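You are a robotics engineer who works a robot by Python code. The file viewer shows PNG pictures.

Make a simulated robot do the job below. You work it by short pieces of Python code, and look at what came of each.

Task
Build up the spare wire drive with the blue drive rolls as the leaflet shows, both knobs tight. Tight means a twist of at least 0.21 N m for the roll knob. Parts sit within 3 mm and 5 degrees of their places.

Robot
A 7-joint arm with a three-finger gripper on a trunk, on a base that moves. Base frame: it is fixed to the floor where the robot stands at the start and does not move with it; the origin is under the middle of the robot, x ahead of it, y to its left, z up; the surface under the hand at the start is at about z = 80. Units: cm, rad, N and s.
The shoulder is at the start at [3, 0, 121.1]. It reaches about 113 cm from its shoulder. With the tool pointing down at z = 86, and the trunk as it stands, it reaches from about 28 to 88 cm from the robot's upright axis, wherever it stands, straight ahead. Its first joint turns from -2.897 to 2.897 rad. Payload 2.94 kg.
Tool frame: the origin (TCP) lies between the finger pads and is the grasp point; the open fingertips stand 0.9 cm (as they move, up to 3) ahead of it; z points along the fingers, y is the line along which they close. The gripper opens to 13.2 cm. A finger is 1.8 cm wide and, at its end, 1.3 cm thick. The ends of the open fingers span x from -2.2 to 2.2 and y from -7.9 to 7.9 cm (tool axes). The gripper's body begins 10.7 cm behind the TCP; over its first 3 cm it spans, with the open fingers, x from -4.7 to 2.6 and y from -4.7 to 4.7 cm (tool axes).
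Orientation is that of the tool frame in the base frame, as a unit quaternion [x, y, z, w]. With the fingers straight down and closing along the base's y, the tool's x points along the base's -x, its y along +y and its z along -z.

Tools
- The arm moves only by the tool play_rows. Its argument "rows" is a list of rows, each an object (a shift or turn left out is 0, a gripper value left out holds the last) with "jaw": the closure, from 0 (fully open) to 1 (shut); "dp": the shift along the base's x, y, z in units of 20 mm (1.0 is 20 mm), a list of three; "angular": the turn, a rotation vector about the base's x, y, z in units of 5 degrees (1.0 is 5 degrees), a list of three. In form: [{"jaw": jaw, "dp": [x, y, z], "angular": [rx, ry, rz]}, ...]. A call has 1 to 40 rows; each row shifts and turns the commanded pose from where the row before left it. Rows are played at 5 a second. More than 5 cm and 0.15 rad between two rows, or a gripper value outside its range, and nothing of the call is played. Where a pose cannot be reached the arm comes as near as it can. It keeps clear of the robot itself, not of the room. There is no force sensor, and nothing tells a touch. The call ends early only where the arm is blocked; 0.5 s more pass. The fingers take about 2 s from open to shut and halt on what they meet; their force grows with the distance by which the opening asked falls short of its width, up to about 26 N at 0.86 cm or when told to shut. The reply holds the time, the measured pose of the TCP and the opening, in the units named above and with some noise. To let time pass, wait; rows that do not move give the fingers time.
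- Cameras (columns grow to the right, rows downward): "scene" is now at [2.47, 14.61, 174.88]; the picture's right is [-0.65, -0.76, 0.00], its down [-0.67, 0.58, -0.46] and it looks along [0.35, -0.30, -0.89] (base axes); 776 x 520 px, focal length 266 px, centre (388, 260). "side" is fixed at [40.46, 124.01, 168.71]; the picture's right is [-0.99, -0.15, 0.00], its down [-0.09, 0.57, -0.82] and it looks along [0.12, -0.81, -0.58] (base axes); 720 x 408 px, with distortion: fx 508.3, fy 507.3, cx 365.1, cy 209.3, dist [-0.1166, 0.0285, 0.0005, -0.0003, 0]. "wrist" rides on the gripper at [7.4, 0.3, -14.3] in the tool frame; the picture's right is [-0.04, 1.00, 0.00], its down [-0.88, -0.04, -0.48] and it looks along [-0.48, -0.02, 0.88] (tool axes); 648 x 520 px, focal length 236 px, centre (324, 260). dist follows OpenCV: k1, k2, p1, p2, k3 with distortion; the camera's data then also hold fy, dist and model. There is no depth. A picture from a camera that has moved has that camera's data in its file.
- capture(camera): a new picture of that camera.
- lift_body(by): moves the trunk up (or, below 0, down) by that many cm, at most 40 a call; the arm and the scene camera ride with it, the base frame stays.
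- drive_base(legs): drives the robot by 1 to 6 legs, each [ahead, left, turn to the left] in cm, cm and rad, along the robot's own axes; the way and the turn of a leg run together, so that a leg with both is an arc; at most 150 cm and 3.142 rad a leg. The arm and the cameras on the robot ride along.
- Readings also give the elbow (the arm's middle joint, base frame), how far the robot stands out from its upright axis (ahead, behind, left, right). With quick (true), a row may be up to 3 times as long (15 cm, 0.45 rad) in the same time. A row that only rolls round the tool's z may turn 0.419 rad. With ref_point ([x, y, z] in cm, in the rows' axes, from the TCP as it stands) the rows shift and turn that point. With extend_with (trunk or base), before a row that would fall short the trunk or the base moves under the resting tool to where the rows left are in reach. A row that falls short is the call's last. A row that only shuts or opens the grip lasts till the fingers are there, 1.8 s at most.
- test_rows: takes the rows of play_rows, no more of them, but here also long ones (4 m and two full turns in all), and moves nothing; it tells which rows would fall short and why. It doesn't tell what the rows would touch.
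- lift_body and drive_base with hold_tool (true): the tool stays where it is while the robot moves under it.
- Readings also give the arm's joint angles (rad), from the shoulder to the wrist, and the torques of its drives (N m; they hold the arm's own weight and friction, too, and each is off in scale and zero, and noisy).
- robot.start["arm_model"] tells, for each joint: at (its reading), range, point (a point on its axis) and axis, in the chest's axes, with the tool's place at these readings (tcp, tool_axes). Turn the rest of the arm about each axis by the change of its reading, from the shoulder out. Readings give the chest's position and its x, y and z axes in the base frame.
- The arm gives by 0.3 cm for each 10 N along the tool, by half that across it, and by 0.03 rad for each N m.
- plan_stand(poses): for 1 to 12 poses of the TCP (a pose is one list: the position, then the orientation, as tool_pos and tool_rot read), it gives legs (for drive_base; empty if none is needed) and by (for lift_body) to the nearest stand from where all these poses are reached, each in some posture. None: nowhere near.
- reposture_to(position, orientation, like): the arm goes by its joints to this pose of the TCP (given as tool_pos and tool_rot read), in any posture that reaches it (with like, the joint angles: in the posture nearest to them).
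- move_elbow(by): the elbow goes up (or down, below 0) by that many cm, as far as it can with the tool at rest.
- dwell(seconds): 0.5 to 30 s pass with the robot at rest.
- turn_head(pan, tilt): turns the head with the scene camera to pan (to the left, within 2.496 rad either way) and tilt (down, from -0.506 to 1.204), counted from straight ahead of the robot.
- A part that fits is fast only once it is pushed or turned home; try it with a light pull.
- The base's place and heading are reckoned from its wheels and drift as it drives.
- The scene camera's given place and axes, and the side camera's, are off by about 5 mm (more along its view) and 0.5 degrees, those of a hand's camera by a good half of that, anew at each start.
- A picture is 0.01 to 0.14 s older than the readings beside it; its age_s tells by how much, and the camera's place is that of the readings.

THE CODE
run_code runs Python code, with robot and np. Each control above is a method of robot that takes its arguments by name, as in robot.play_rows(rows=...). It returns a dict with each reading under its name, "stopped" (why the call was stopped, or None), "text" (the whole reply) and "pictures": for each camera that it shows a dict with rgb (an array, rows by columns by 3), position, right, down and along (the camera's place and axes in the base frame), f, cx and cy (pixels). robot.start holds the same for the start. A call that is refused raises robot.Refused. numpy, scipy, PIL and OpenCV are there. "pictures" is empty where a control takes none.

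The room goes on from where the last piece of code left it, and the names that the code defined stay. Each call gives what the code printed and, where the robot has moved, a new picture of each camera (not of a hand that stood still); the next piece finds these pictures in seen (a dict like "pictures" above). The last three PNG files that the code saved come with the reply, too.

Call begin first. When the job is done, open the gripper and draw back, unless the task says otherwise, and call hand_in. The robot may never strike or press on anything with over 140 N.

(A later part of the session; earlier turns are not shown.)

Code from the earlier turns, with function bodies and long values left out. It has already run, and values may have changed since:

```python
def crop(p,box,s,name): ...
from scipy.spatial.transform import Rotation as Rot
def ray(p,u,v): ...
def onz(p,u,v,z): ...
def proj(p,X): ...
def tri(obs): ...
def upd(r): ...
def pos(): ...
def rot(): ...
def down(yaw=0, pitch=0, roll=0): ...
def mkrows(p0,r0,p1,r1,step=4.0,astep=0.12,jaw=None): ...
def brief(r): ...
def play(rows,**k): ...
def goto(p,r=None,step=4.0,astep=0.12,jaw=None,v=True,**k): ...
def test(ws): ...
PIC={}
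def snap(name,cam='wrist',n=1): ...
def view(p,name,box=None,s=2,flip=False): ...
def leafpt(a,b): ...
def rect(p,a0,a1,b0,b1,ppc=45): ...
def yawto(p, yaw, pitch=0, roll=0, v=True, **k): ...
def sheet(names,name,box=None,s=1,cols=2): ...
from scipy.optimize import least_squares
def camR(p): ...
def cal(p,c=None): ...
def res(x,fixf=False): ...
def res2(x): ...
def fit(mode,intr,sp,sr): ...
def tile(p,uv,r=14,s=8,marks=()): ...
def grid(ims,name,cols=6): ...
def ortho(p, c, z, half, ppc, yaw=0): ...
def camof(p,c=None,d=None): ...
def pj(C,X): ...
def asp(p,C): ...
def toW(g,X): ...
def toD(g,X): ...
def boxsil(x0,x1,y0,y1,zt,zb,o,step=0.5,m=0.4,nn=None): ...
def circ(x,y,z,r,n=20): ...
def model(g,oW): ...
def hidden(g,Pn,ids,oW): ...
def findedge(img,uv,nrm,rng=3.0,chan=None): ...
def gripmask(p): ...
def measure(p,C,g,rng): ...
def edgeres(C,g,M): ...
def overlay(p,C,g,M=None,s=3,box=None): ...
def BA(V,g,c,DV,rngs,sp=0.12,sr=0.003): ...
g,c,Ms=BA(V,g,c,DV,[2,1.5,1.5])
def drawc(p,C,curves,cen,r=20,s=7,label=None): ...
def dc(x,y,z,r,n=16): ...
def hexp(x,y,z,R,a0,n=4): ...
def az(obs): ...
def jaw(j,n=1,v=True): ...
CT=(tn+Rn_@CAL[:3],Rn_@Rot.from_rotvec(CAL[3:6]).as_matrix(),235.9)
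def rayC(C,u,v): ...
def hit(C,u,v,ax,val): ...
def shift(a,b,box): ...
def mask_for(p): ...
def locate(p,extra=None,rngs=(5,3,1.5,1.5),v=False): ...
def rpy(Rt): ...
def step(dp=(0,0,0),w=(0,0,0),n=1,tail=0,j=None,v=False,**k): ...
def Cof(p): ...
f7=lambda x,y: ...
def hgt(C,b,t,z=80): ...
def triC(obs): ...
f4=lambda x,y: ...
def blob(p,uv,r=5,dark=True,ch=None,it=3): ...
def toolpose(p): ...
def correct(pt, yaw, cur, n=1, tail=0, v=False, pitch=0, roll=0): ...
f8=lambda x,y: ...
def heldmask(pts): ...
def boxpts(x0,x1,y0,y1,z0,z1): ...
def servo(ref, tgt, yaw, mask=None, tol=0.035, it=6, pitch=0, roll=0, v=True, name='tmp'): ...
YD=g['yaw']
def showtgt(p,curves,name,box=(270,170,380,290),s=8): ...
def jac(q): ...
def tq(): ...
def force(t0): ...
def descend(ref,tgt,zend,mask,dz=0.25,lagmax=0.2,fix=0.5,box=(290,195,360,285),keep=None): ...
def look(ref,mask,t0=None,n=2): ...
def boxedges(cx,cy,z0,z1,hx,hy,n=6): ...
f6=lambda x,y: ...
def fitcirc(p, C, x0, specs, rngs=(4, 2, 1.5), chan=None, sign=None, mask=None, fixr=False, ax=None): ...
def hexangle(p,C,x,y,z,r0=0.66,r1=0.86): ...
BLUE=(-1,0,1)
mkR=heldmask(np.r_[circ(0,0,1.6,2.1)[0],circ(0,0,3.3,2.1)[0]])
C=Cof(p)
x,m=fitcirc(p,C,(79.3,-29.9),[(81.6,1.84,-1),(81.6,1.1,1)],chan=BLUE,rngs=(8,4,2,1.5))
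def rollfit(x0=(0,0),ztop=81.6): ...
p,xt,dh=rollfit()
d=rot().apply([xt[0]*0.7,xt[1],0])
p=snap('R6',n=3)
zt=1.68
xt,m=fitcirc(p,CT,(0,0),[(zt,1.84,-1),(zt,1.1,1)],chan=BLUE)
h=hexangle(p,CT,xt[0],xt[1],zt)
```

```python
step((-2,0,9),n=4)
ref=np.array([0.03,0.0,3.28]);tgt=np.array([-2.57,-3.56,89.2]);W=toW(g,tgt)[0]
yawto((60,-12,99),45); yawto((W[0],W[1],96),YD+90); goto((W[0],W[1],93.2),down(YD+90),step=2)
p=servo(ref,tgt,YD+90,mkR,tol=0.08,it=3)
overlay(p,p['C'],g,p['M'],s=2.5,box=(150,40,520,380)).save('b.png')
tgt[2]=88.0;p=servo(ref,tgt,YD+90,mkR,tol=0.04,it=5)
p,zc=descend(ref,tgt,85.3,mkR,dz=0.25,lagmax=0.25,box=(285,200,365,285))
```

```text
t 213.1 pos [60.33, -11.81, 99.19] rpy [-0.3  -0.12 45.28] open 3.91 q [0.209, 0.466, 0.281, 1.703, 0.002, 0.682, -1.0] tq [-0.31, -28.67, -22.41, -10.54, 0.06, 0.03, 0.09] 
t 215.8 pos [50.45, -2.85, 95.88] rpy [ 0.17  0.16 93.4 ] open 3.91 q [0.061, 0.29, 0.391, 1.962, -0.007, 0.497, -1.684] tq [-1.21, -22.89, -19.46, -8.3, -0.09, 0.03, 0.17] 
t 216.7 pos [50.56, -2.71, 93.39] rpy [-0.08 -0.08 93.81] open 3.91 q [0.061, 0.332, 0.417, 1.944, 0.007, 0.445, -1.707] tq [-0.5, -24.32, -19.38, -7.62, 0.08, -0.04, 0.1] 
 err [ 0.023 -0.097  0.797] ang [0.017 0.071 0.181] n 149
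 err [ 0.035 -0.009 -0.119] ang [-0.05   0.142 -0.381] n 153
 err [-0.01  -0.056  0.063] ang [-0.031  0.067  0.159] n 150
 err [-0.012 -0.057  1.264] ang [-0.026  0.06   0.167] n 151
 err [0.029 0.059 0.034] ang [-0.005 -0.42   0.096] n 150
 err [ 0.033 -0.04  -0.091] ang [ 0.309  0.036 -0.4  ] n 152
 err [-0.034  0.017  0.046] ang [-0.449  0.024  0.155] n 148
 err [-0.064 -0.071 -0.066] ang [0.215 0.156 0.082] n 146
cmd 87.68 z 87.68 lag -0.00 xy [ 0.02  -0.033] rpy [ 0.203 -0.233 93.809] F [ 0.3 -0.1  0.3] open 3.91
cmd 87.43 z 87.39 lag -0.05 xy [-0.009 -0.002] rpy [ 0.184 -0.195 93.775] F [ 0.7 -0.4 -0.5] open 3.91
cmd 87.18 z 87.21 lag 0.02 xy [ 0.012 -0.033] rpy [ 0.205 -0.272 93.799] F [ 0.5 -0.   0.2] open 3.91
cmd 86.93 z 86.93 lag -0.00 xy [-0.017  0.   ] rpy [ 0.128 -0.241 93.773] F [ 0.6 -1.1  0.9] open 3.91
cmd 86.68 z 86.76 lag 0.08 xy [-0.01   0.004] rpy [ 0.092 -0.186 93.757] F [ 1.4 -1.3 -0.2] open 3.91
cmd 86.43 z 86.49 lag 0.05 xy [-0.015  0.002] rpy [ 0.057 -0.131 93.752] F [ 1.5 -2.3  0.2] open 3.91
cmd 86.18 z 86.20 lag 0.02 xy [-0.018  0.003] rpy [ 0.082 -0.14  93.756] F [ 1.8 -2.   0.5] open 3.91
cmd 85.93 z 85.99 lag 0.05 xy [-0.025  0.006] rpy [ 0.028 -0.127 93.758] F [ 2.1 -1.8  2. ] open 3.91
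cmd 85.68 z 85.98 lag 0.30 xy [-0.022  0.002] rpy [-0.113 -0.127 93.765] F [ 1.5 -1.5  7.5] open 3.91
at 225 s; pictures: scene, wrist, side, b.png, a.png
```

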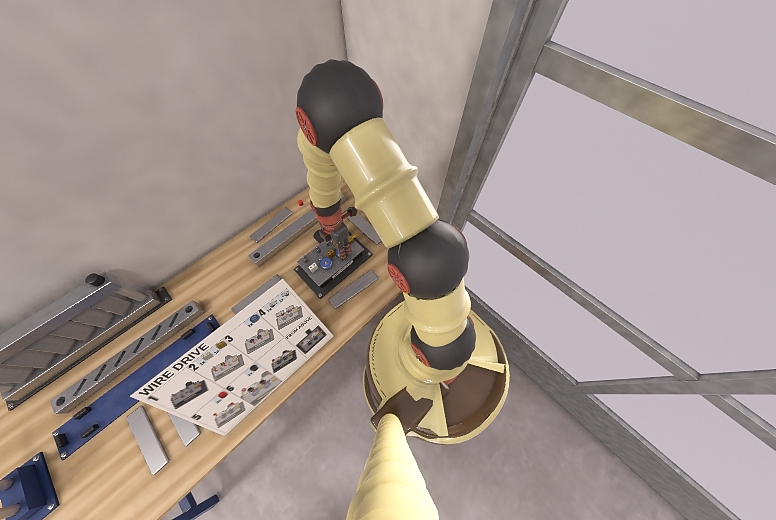

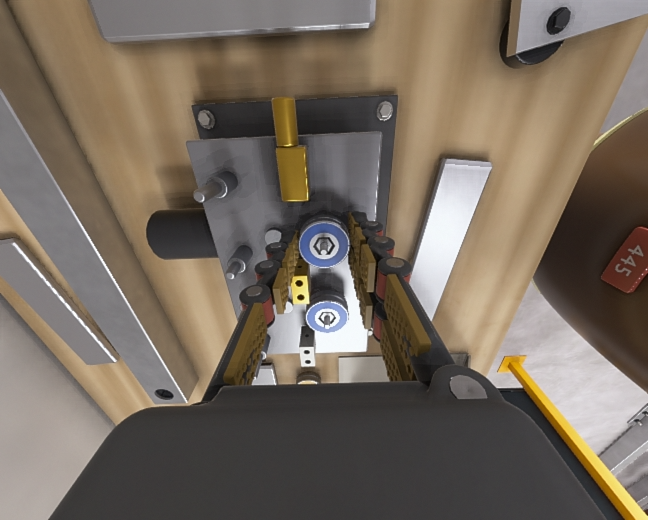

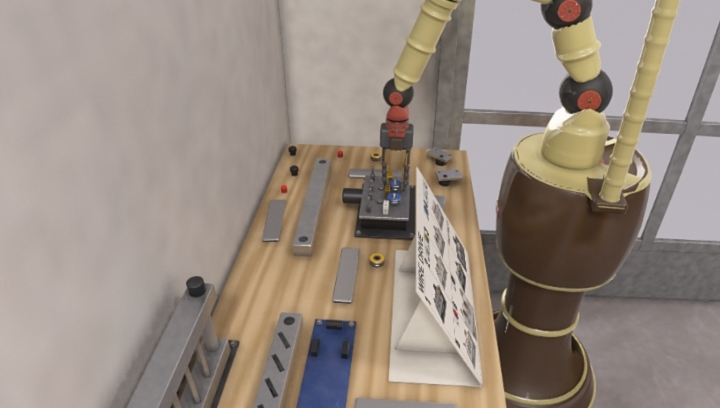

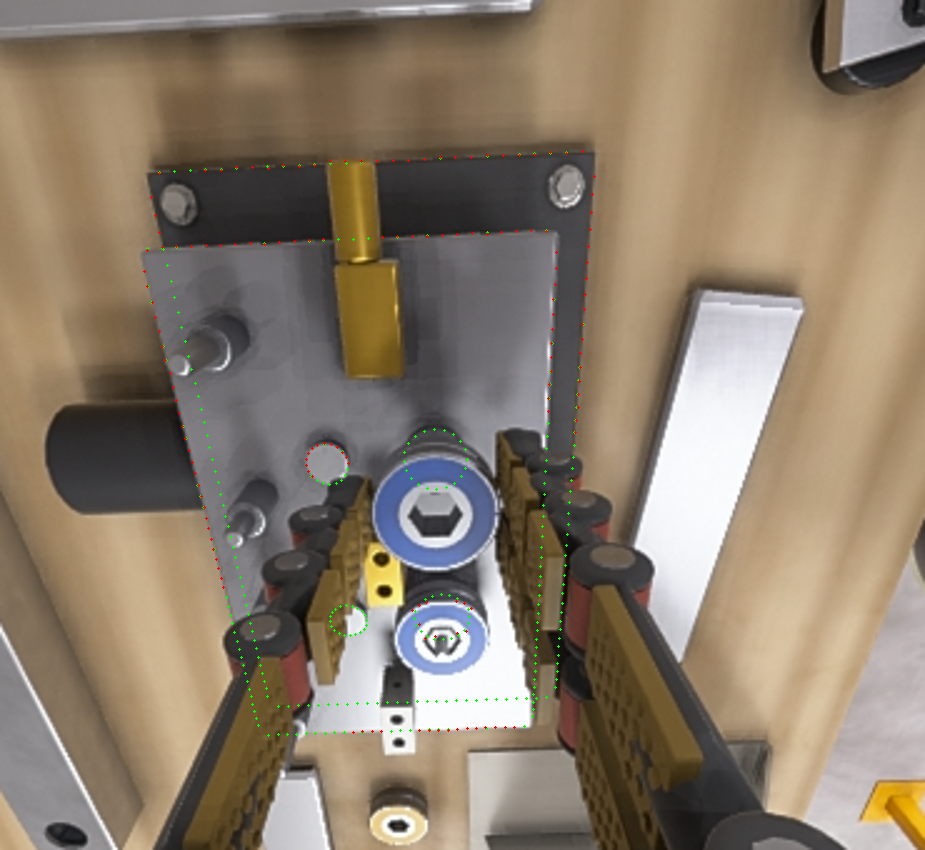

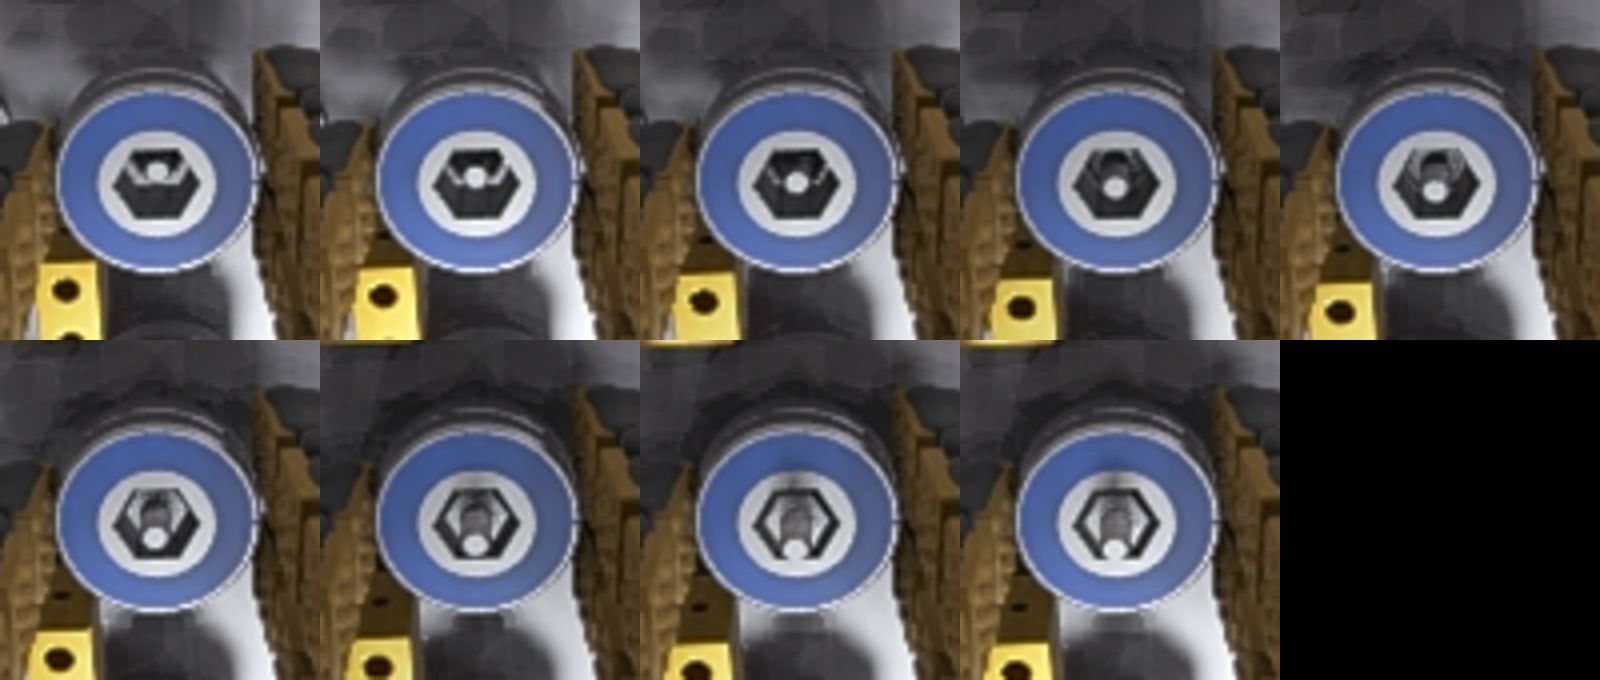

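```python
step((0,0,0.25),tail=1); jaw(0.63,1,v=False); step((0,0,7),n=3)
yawto((46,-18,97),93,jaw=0.0); step(tail=1); snap('M0',n=3)
yawto((42,-26,93),10); step(tail=1); snap('M1',n=3)
yawto((36,-24,93),-80); step(tail=1); snap('M2',n=3)
yawto((36,-26,93),-160); step(tail=1); snap('M3',n=3)
sheet(['M0','M1','M2','M3'],'a.png',(74,0,574,330),1.6)
```

```text
t 229.4 pos [46.02, -17.94, 97.0] rpy [-0.16  0.   92.92] open 13.21 q [0.4, 0.246, 0.412, 1.974, 0.007, 0.506, -2.026] tq [-0.96, -21.89, -18.56, -8.02, 0.02, -0.04, 0.09] 
t 233.8 pos [41.95, -25.92, 93.0] rpy [-0.01 -0.11 10.1 ] open 13.21 q [0.59, 0.3, 0.464, 1.943, 0.003, 0.429, -0.768] tq [-1.18, -22.99, -18.98, -7.2, -0.02, 0.13, 0.14] 
t 237.5 pos [35.97, -23.9, 93.06] rpy [ -0.18  -0.15 -80.18] open 13.21 q [0.63, 0.197, 0.527, 2.07, -0.003, 0.346, 0.771] tq [-1.15, -19.5, -17.66, -6.18, -0.06, -0.01, 0.08] 
t 240.8 pos [35.84, -26.02, 92.95] rpy [   0.      0.   -160.66] open 13.21 q [0.672, 0.209, 0.534, 2.032, 0.002, 0.363, 2.129] tq [-0.91, -19.78, -18.32, -6.81, -0.09, -0.06, 0.09]
at 241 s; pictures: scene, wrist, side, a.png
```

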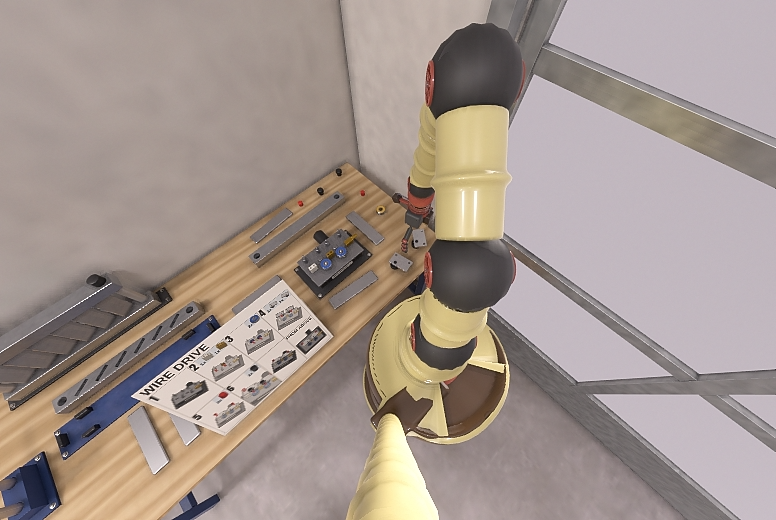

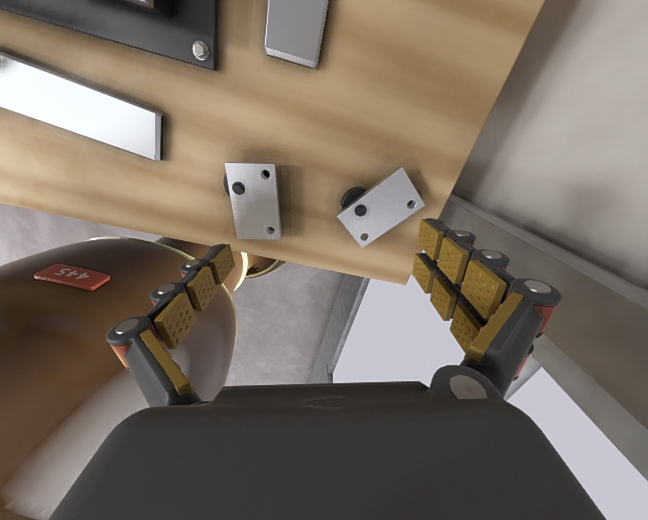

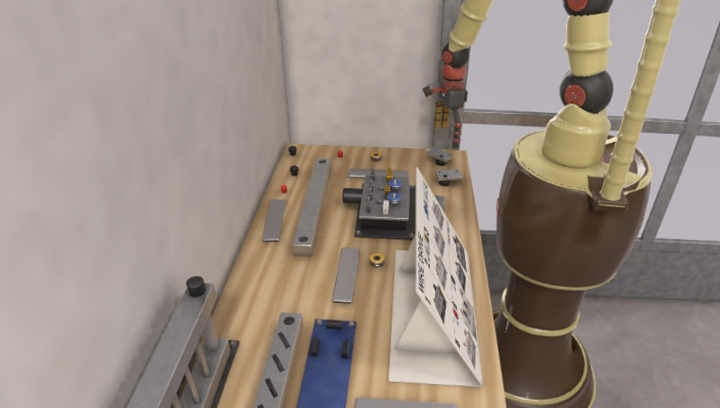

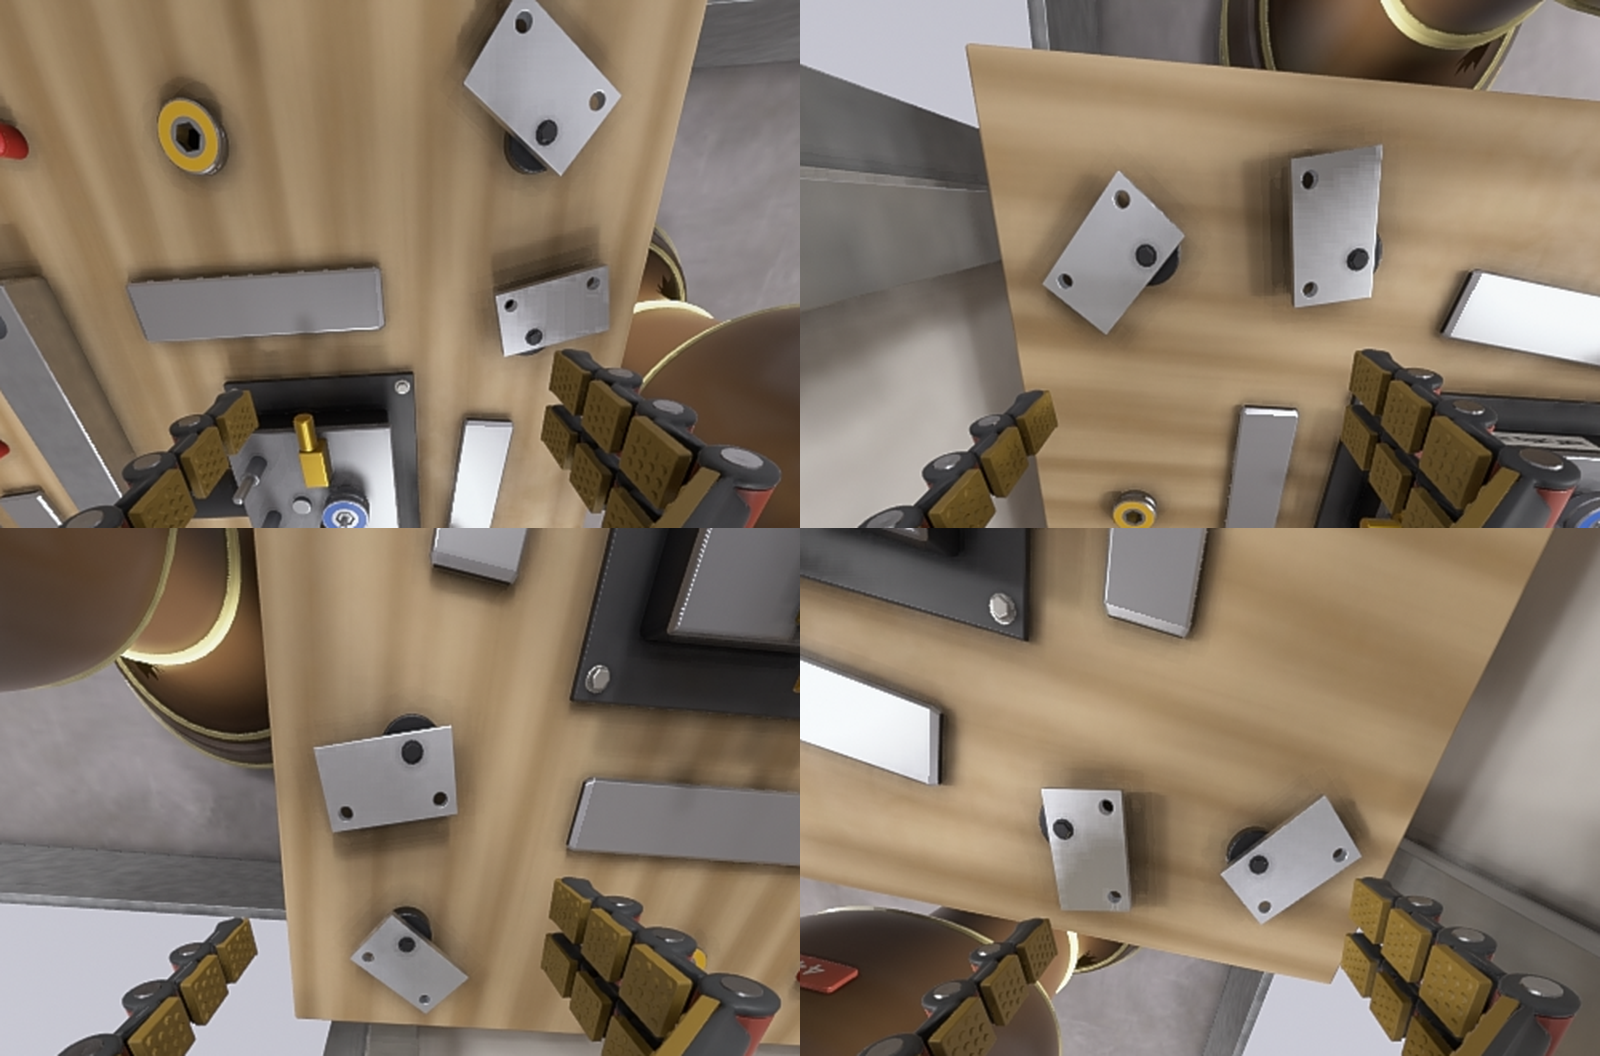

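```python
off={'M0':(0,0),'M1':(800,0),'M2':(0,528),'M3':(800,528)}
def mm(k,x,y): return (Cof(PIC[k]),(74+(x-off[k][0])/1.6,(y-off[k][1])/1.6))
A2={'hi':dict(M0=(510,305),M1=(1310,289),M2=(440,799),M3=(1106,806)),'ho':dict(M0=(593,283),M1=(1309,180),M2=(346,813),M3=(1115,897)),'bolt':dict(M0=(534,337),M1=(1357,259),M2=(412,751),M3=(1062,828)),
'c_ib':dict(M0=(496,292),M1=(1294,307),M2=(457,813),M3=(1122,790)),'c_if':dict(M0=(504,356),M1=(1371,297),M2=(451,726),M3=(1042,789)),'c_of':dict(M0=(609,330),M1=(1381,150),M2=(314,747),M3=(1055,909)),'c_ob':dict(M0=(608,268),M1=(1291,160),M2=(333,832),M3=(1129,910))}
A1={'hi':dict(M0=(597,100),M1=(1122,199),M2=(368,957),M3=(1264,906)),'ho':dict(M0=(523,21),M1=(1065,281),M2=(425,1000),M3=(1340,855)),'bolt':dict(M0=(546,132),M1=(1146,256),M2=(407,945),M3=(1258,864)),
'c_ib':dict(M0=(621,96),M1=(1118,171),M2=(351,960),M3=(1261,924)),'c_if':dict(M0=(559,176),M1=(1184,237),M2=(393,912),M3=(1221,873)),'c_of':dict(M0=(464,83),M1=(1107,334),M2=(467,978),M3=(1324,796)),'c_ob':dict(M1=(1043,284),M2=(428,1013),M3=(1361,856))}
AP={}
for nm,A in(('near',A2),('corner',A1)):
    AP[nm]={}
    for a,d in A.items():
        X,e_=triC([mm(k,*xy) for k,xy in d.items()]);AP[nm][a]=X;print(nm,a,X,max(e_))
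    Q=AP[nm];n_=lambda a,b:round(float(np.linalg.norm(Q[a]-Q[b])),2)
    print(n_('hi','ho'),n_('c_ib','c_ob'),n_('c_if','c_of'),n_('c_ib','c_if'),n_('c_ob','c_of'))
p=snap('sv','side',6);view(p,'a.png',(415,135,485,195),14)
view(PIC['leaf0'],'b.png',(0,110,100,220),9,True)
```

```text
near hi [ 37.835 -19.412  82.352] 0.081
near ho [ 32.063 -21.07   82.459] 0.089
near bolt [ 35.696 -17.016  82.496] 0.107
near c_ib [ 39.046 -20.189  82.302] 0.24
near c_if [ 37.742 -15.463  82.497] 0.055
near c_of [ 30.146 -17.561  82.831] 0.293
near c_ob [ 31.345 -22.248  82.593] 0.114
6.01 7.98 7.89 4.91 4.84
corner hi [ 34.413 -31.462  82.357] 0.138
corner ho [ 39.396 -34.85   82.487] 0.099
corner bolt [ 37.229 -29.869  82.613] 0.118
corner c_ib [ 33.146 -31.654  82.695] 0.078
corner c_if [ 35.847 -27.662  82.173] 0.141
corner c_of [ 42.409 -32.195  82.532] 0.086
corner c_ob [ 39.788 -36.126  82.558] 0.098
6.03 8.01 7.98 4.85 4.73
at 241 s; pictures: a.png, b.png
```

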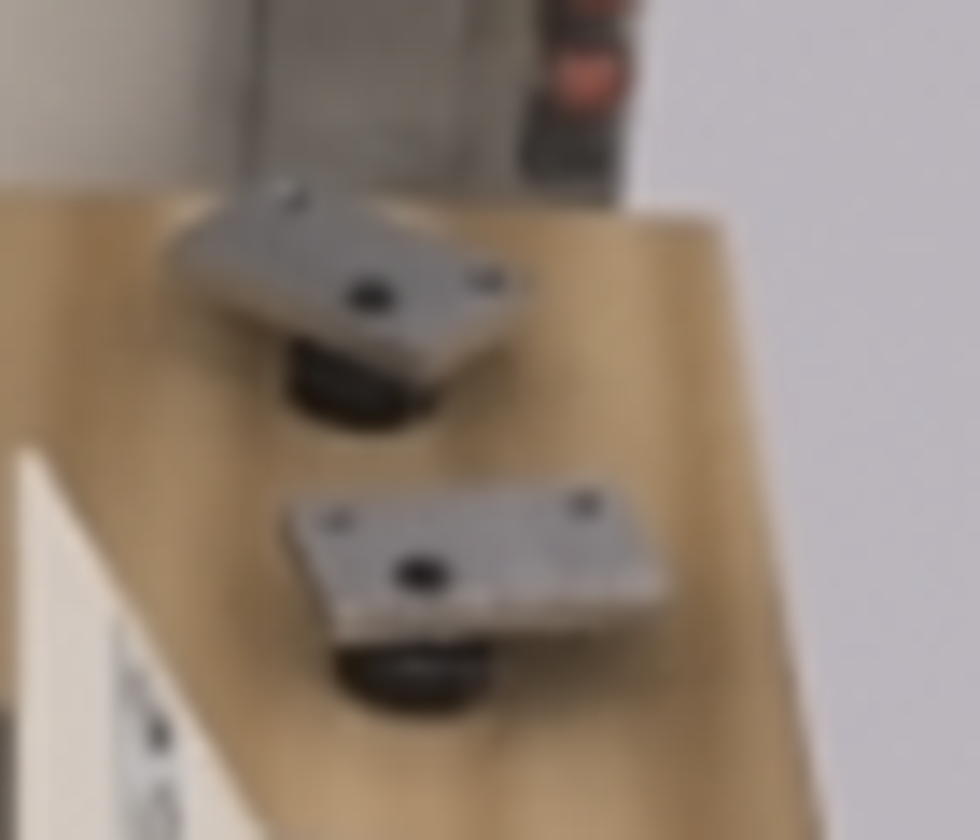

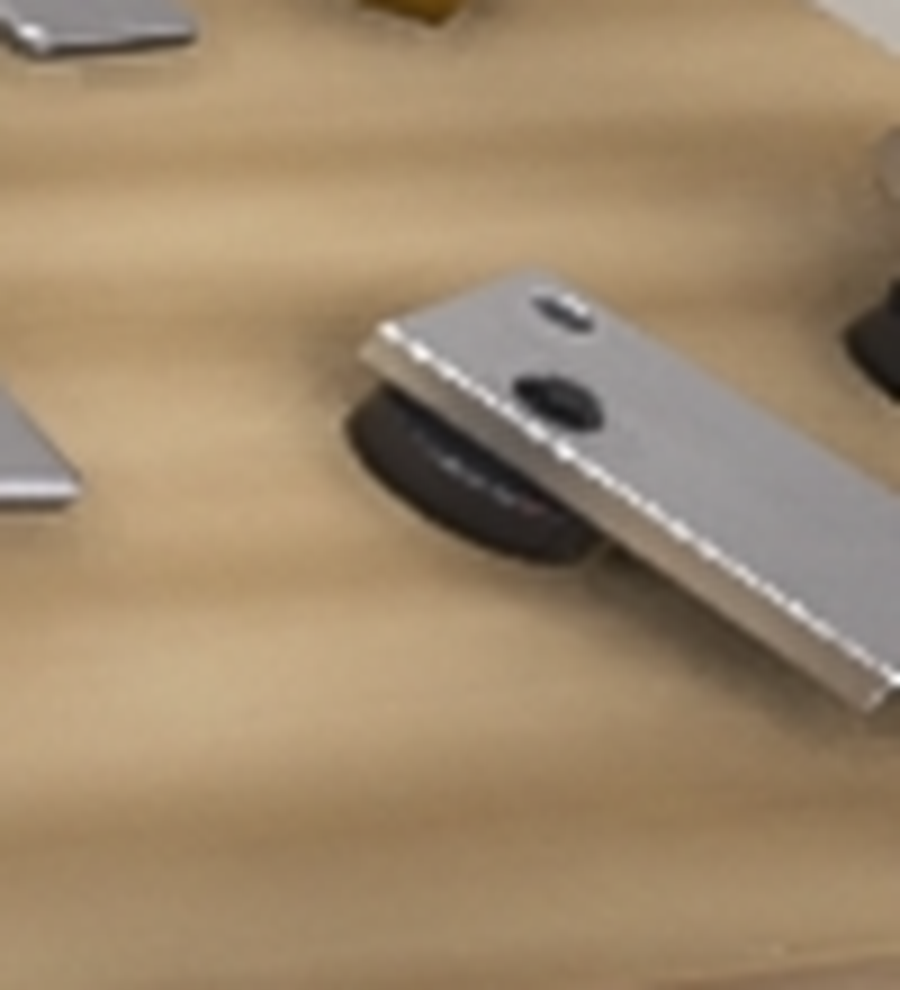

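```python
def armgrip(Q,side):
    m=(Q['hi']+Q['ho'])/2;d=Q['ho']-Q['hi'];d=d[:2]/np.linalg.norm(d[:2]);ty=d if side>0 else -d
    yw=np.degrees(np.arctan2(ty[1],ty[0]))-90;tx=down(yw).apply([1,0,0])
    return m[:2]+1.45*tx[:2],yw
c_,yw=armgrip(AP['near'],-1);print(c_,yw)
yawto((c_[0],c_[1],92),yw,jaw=0.25); yawto((c_[0],c_[1],87),yw,step=2.5); step(tail=1); p=snap('N0',n=3)
def rectpts(x0,x1,y0,y1,z,nx=12,ny=20):
    t=np.linspace(.04,.96,nx);u=np.linspace(.04,.96,ny);X=x0+(x1-x0)*t;Y=y0+(y1-y0)*u
    Pn=np.r_[np.c_[np.full(ny,x0),Y],np.c_[np.full(ny,x1),Y],np.c_[X,np.full(nx,y0)],np.c_[X,np.full(nx,y1)]]
    T=np.r_[np.tile([0,1.,0],(2*ny,1)),np.tile([1.,0,0],(2*nx,1))]
    return np.c_[Pn,np.full(len(Pn),z)],T
def armmodel(x,z,hr=0.43):
    # origin midway between the holes; roller side is +x (tool frame)
    L=[rectpts(-1.0,3.8,-4,4,0),circ(0,3,0,hr,16),circ(0,-3,0,hr,16)]
    Pn=np.concatenate([l[0] for l in L]);T=np.concatenate([l[1] for l in L]);R=Rot.from_euler('z',x[2],degrees=True)
    return R.apply(Pn)+[x[0],x[1],z],R.apply(T)
def fitarm(p,x,z,rngs=(5,3,1.5,1.5),fz=False,ends=True):
    im=p['rgb'].astype(np.float32);x=np.r_[x[:3],z].astype(float)
    for rng in rngs:
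        Pn,T=armmodel(x,x[3]);uv=pj(CT,Pn);tg=pj(CT,Pn+.01*T)-uv;tg/=np.linalg.norm(tg,axis=1)[:,None];nr=np.c_[tg[:,1],-tg[:,0]]
        off,mx=findedge(im,uv,nr,rng);ok=mx>8;ok[20:40]=False
        if not ends: ok[40:64]=False
        Q=uv+nr*off[:,None]
        r=least_squares(lambda y:np.r_[((pj(CT,armmodel(y,y[3])[0])-Q)*nr).sum(1)[ok],(y[3]-z)*(0.3 if fz else 100)],x,loss='cauchy',f_scale=0.4);x=r.x
    print('arm',x,'med',np.median(np.abs(r.fun)).round(2));return x
zt=toolpose(p)[0][2]-82.55
xa=fitarm(p,(-1.45,0,0),zt);fitarm(p,xa,zt,fz=True)
showtgt(p,[(CT,armmodel(xa,xa[3])[0],'lime')],'a.png',(245,160,405,290),8)
```

```text
[ 34.549 -18.847] -73.980116327161
t 244.5 pos [34.67, -18.84, 92.18] rpy [ -0.25  -0.05 -73.99] open 9.85 q [0.541, 0.141, 0.586, 2.135, -0.009, 0.278, 0.759] tq [-1.07, -18.07, -16.75, -5.03, 0.0, 0.04, 0.09] 
t 245.5 pos [34.59, -18.98, 86.88] rpy [ -0.23   0.11 -74.06] open 9.85 q [0.543, 0.248, 0.654, 2.073, -0.014, 0.164, 0.763] tq [-0.38, -19.78, -16.51, -3.56, 0.07, -0.15, 0.09] 
arm [-1.263  0.011  0.178  4.28 ] med 0.14
arm [-1.18  -0.009  0.112  4.114] med 0.14
at 246 s; pictures: scene, wrist, side, a.png
```

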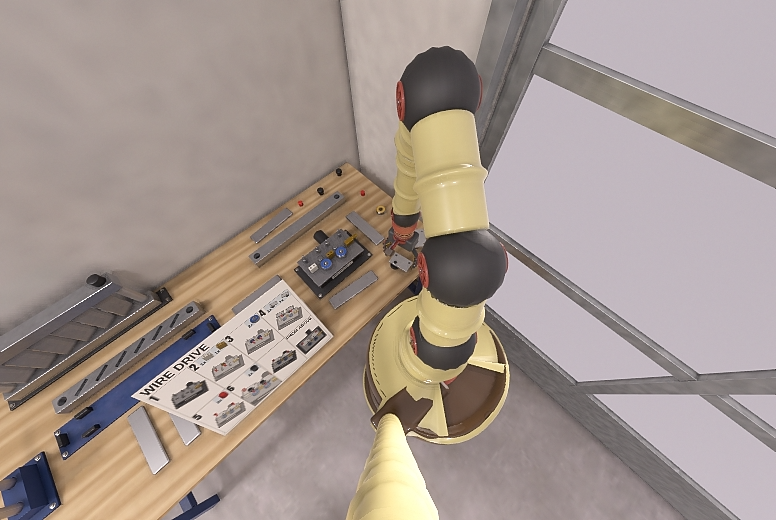

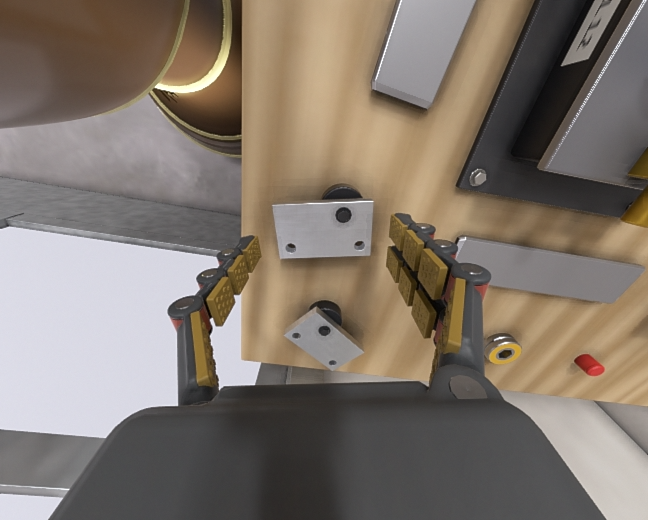

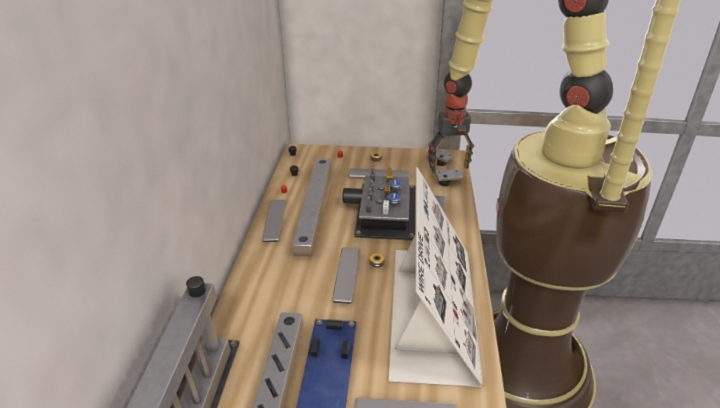

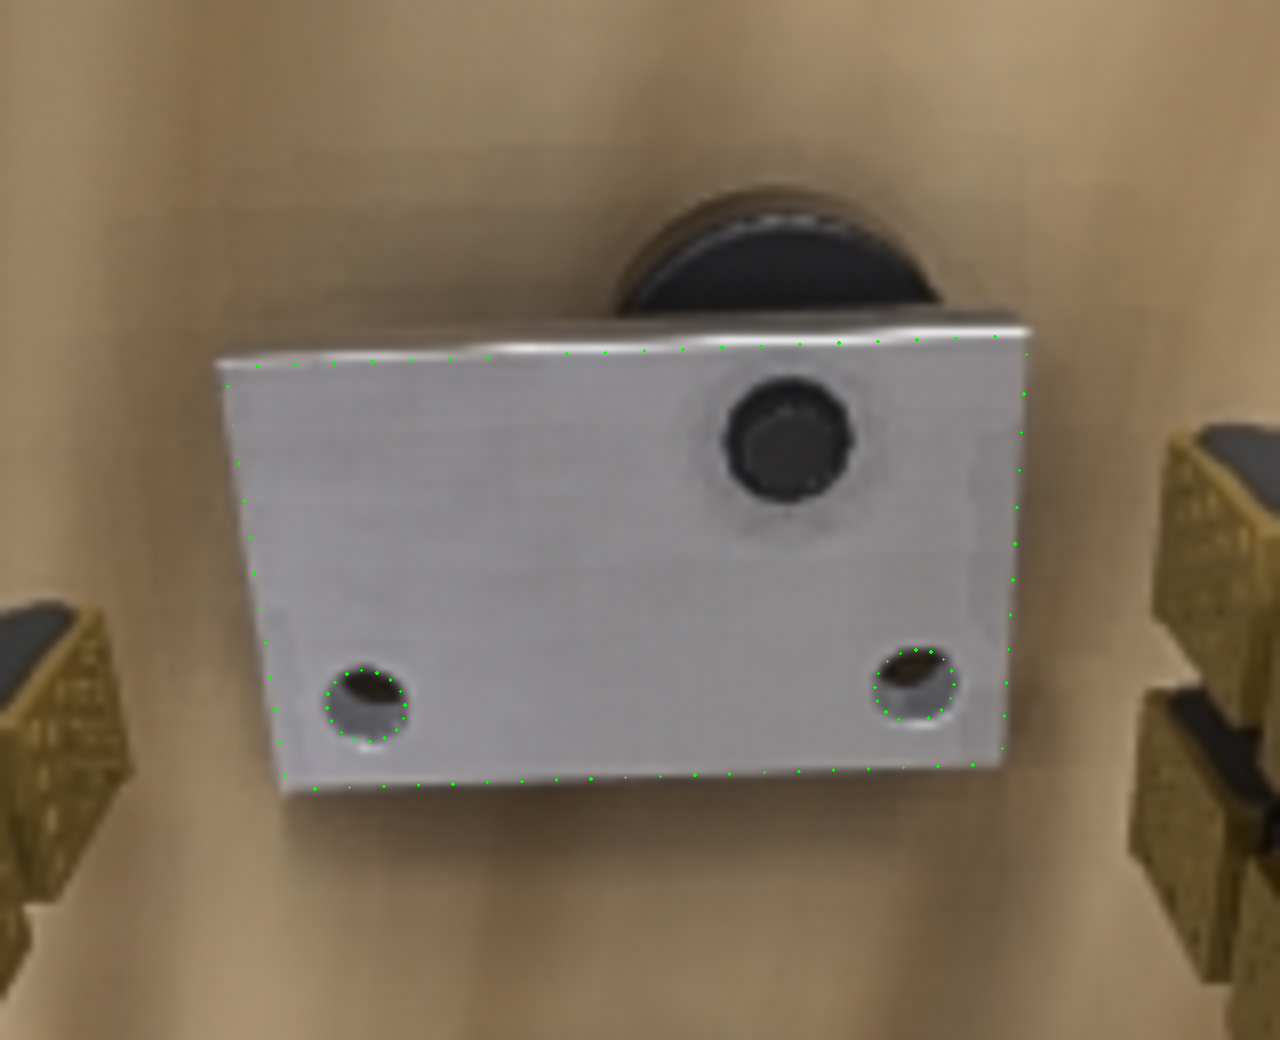

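```python
d=rot().apply([0.17,0,0]); step((d[0],d[1],83.55-toolpose(p)[0][2]),n=4,tail=1,v=True)
p=snap('N1',n=3);zt=toolpose(p)[0][2]-82.62;print(zt)
xa=fitarm(p,(-1.4,0,0),zt);fitarm(p,xa,zt,fz=True)
if abs(xa[1])>0.06:
    d=rot().apply([0,xa[1],0]); step((d[0],d[1],0),tail=1)
jaw(0.35,0,v=False);jaw(0.40,0);jaw(0.7,2)
step((0,0,3),n=3,tail=1,v=True)
p=snap('N2',n=3);xa=fitarm(p,xa,zt);xb=fitarm(p,xa,zt,fz=True)
showtgt(p,[(CT,armmodel(xa,xa[3])[0],'lime')],'a.png',(240,170,410,310),8)
```

```text
t 247.3 pos [34.56, -18.74, 83.59] rpy [ -0.25  -0.05 -74.06] open 9.85 q [0.538, 0.312, 0.695, 2.033, -0.024, 0.101, 0.78] tq [-1.19, -20.39, -16.2, -3.22, -0.07, -0.15, 0.16] 
0.9301766879585642
arm [-1.395 -0.017  0.266  0.931] med 0.08
arm [-1.406 -0.017  0.258  0.947] med 0.09
t 248.9 pos [34.6, -18.75, 83.58] rpy [  0.21   0.3  -74.15] open 8.06 q [0.543, 0.316, 0.689, 2.035, 0.052, 0.103, 0.698] tq [-0.87, -20.52, -16.95, -2.93, -0.07, -0.08, 0.16] 
t 250.3 pos [34.5, -18.78, 83.59] rpy [  0.11   0.23 -74.15] open 8.06 q [0.541, 0.316, 0.688, 2.037, 0.04, 0.099, 0.712] tq [-0.69, -20.91, -16.75, -2.96, 0.06, -0.14, 0.1] 
t 251.3 pos [34.4, -18.72, 86.7] rpy [  0.18   0.14 -74.15] open 8.06 q [0.541, 0.25, 0.654, 2.08, 0.023, 0.155, 0.73] tq [-1.13, -19.92, -17.19, -4.16, -0.05, -0.04, 0.15] 
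arm [-1.382 -0.046  0.143  0.931] med 0.14
arm [-1.418 -0.042  0.095  0.988] med 0.17
at 251 s; pictures: scene, wrist, side, a.png
```

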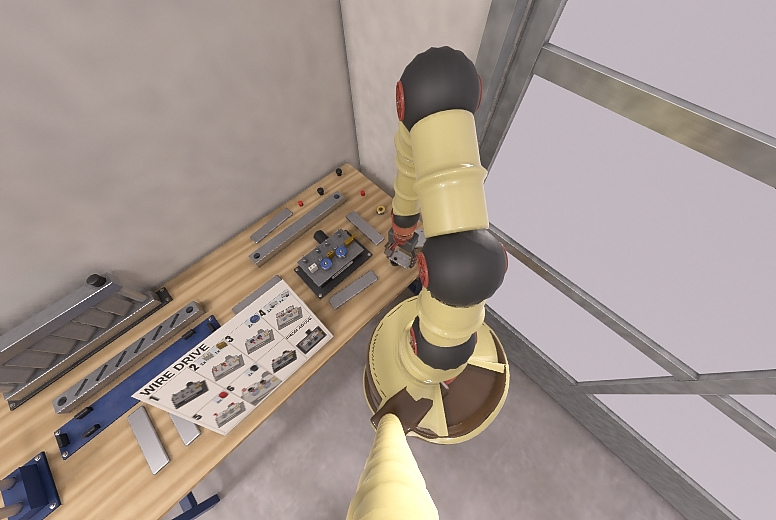

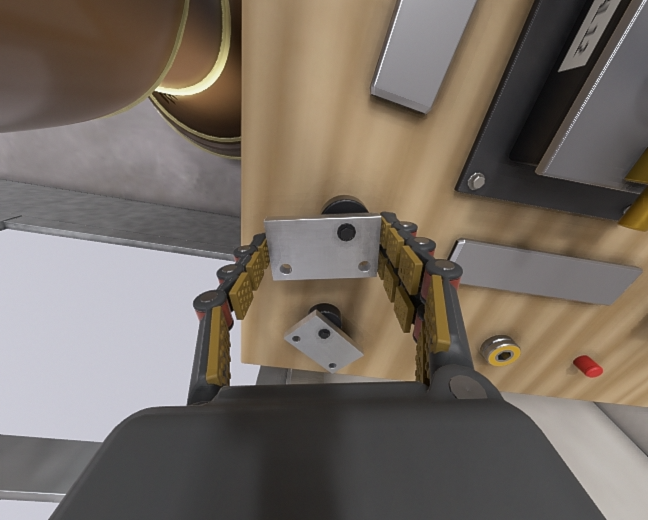

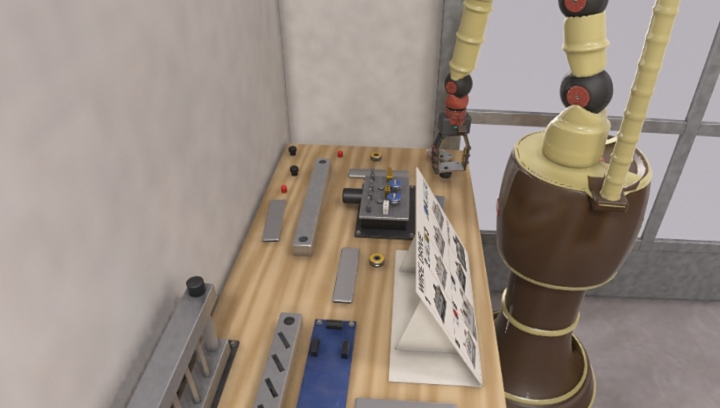

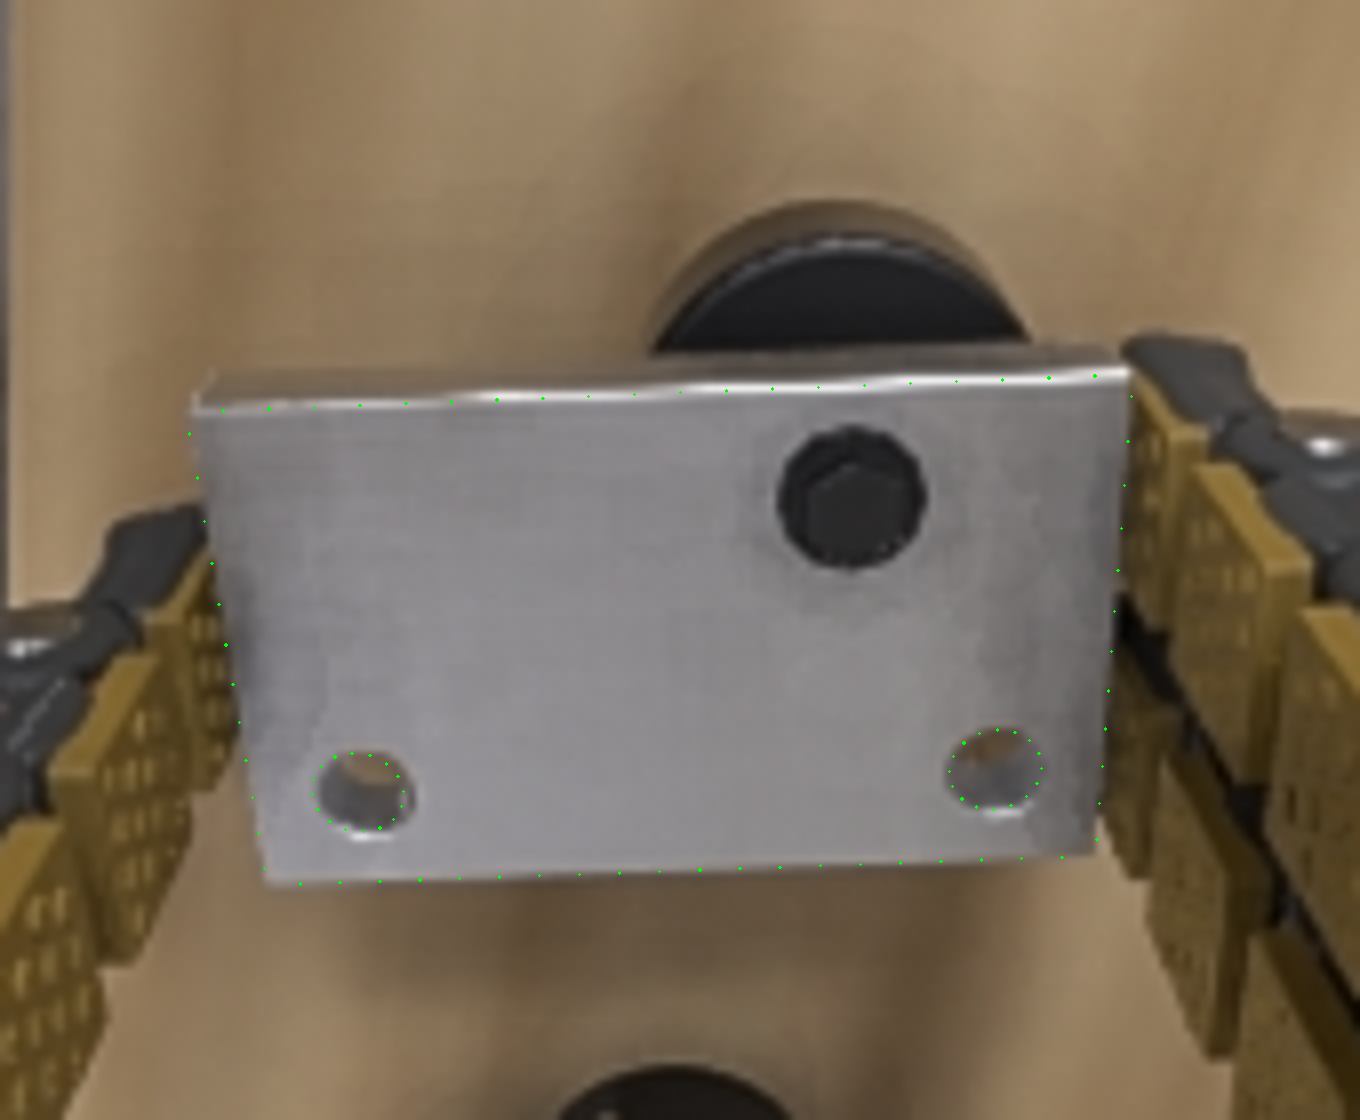

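```python
step((2,0,11),n=4)
ref=np.array([-1.40,-0.02,1.75]);tgt=np.array([4.42,-5.19,91.5]);W=toW(g,[3.02,-5.19,0])[0]
mkA=heldmask(np.r_[boxpts(-2.5,2.5,-4.1,4.1,0.9,1.8),circ(1.5,1.6,3.6,2.1)[0],circ(1.5,-1.6,3.6,2.1)[0]])
yawto((W[0],W[1],98),YD); goto((W[0],W[1],94.2),down(YD),step=2)
p=servo(ref,tgt,YD,mkA,tol=0.08,it=3)
overlay(p,p['C'],g,p['M'],s=2.5,box=(130,20,560,360)).save('b.png')
tgt[2]=90.5;p=servo(ref,tgt,YD,mkA,tol=0.04,it=5)
xa=fitarm(p,xa,0.95,fz=True)
showtgt(p,[(p['C'],dc(4.42,y,z,.35,12),'lime') for y,z in((-2.17,89),(-8.22,90))],'a.png',(240,170,410,310),8)
```

```text
t 256.2 pos [56.54, -4.04, 97.72] rpy [ 0.11 -0.12  3.55] open 8.06 q [0.08, 0.332, 0.424, 1.768, 0.009, 0.613, -0.15] tq [-0.84, -26.91, -21.88, -9.55, 0.0, -0.06, 0.16] 
t 257.1 pos [56.2, -3.98, 94.37] rpy [-0.23  0.12  4.01] open 8.06 q [0.073, 0.379, 0.454, 1.754, -0.005, 0.555, -0.14] tq [-0.8, -26.52, -22.01, -9.37, 0.11, 0.1, 0.1] 
 err [-0.125  0.025  1.005] ang [-0.157 -0.005  0.475] n 210
 err [ 0.041 -0.057  0.015] ang [ 0.157 -0.319 -0.043] n 204
 err [ 0.017 -0.033 -0.031] ang [-0.235  0.058 -0.044] n 210
 err [ 0.015 -0.035  0.969] ang [-0.233  0.049 -0.047] n 212
 err [-0.177  0.049  0.107] ang [ 0.043 -0.181  0.001] n 203
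 err [ 0.16  -0.009 -0.017] ang [-0.102 -0.078 -0.082] n 200
 err [-0.051  0.04  -0.063] ang [ 0.229  0.305 -0.074] n 204
 err [-0.005 -0.146  0.004] ang [-0.136 -0.021 -0.071] n 206
arm [-1.425 -0.04   0.306  0.992] med 0.21
at 261 s; pictures: scene, wrist, side, b.png, a.png
```

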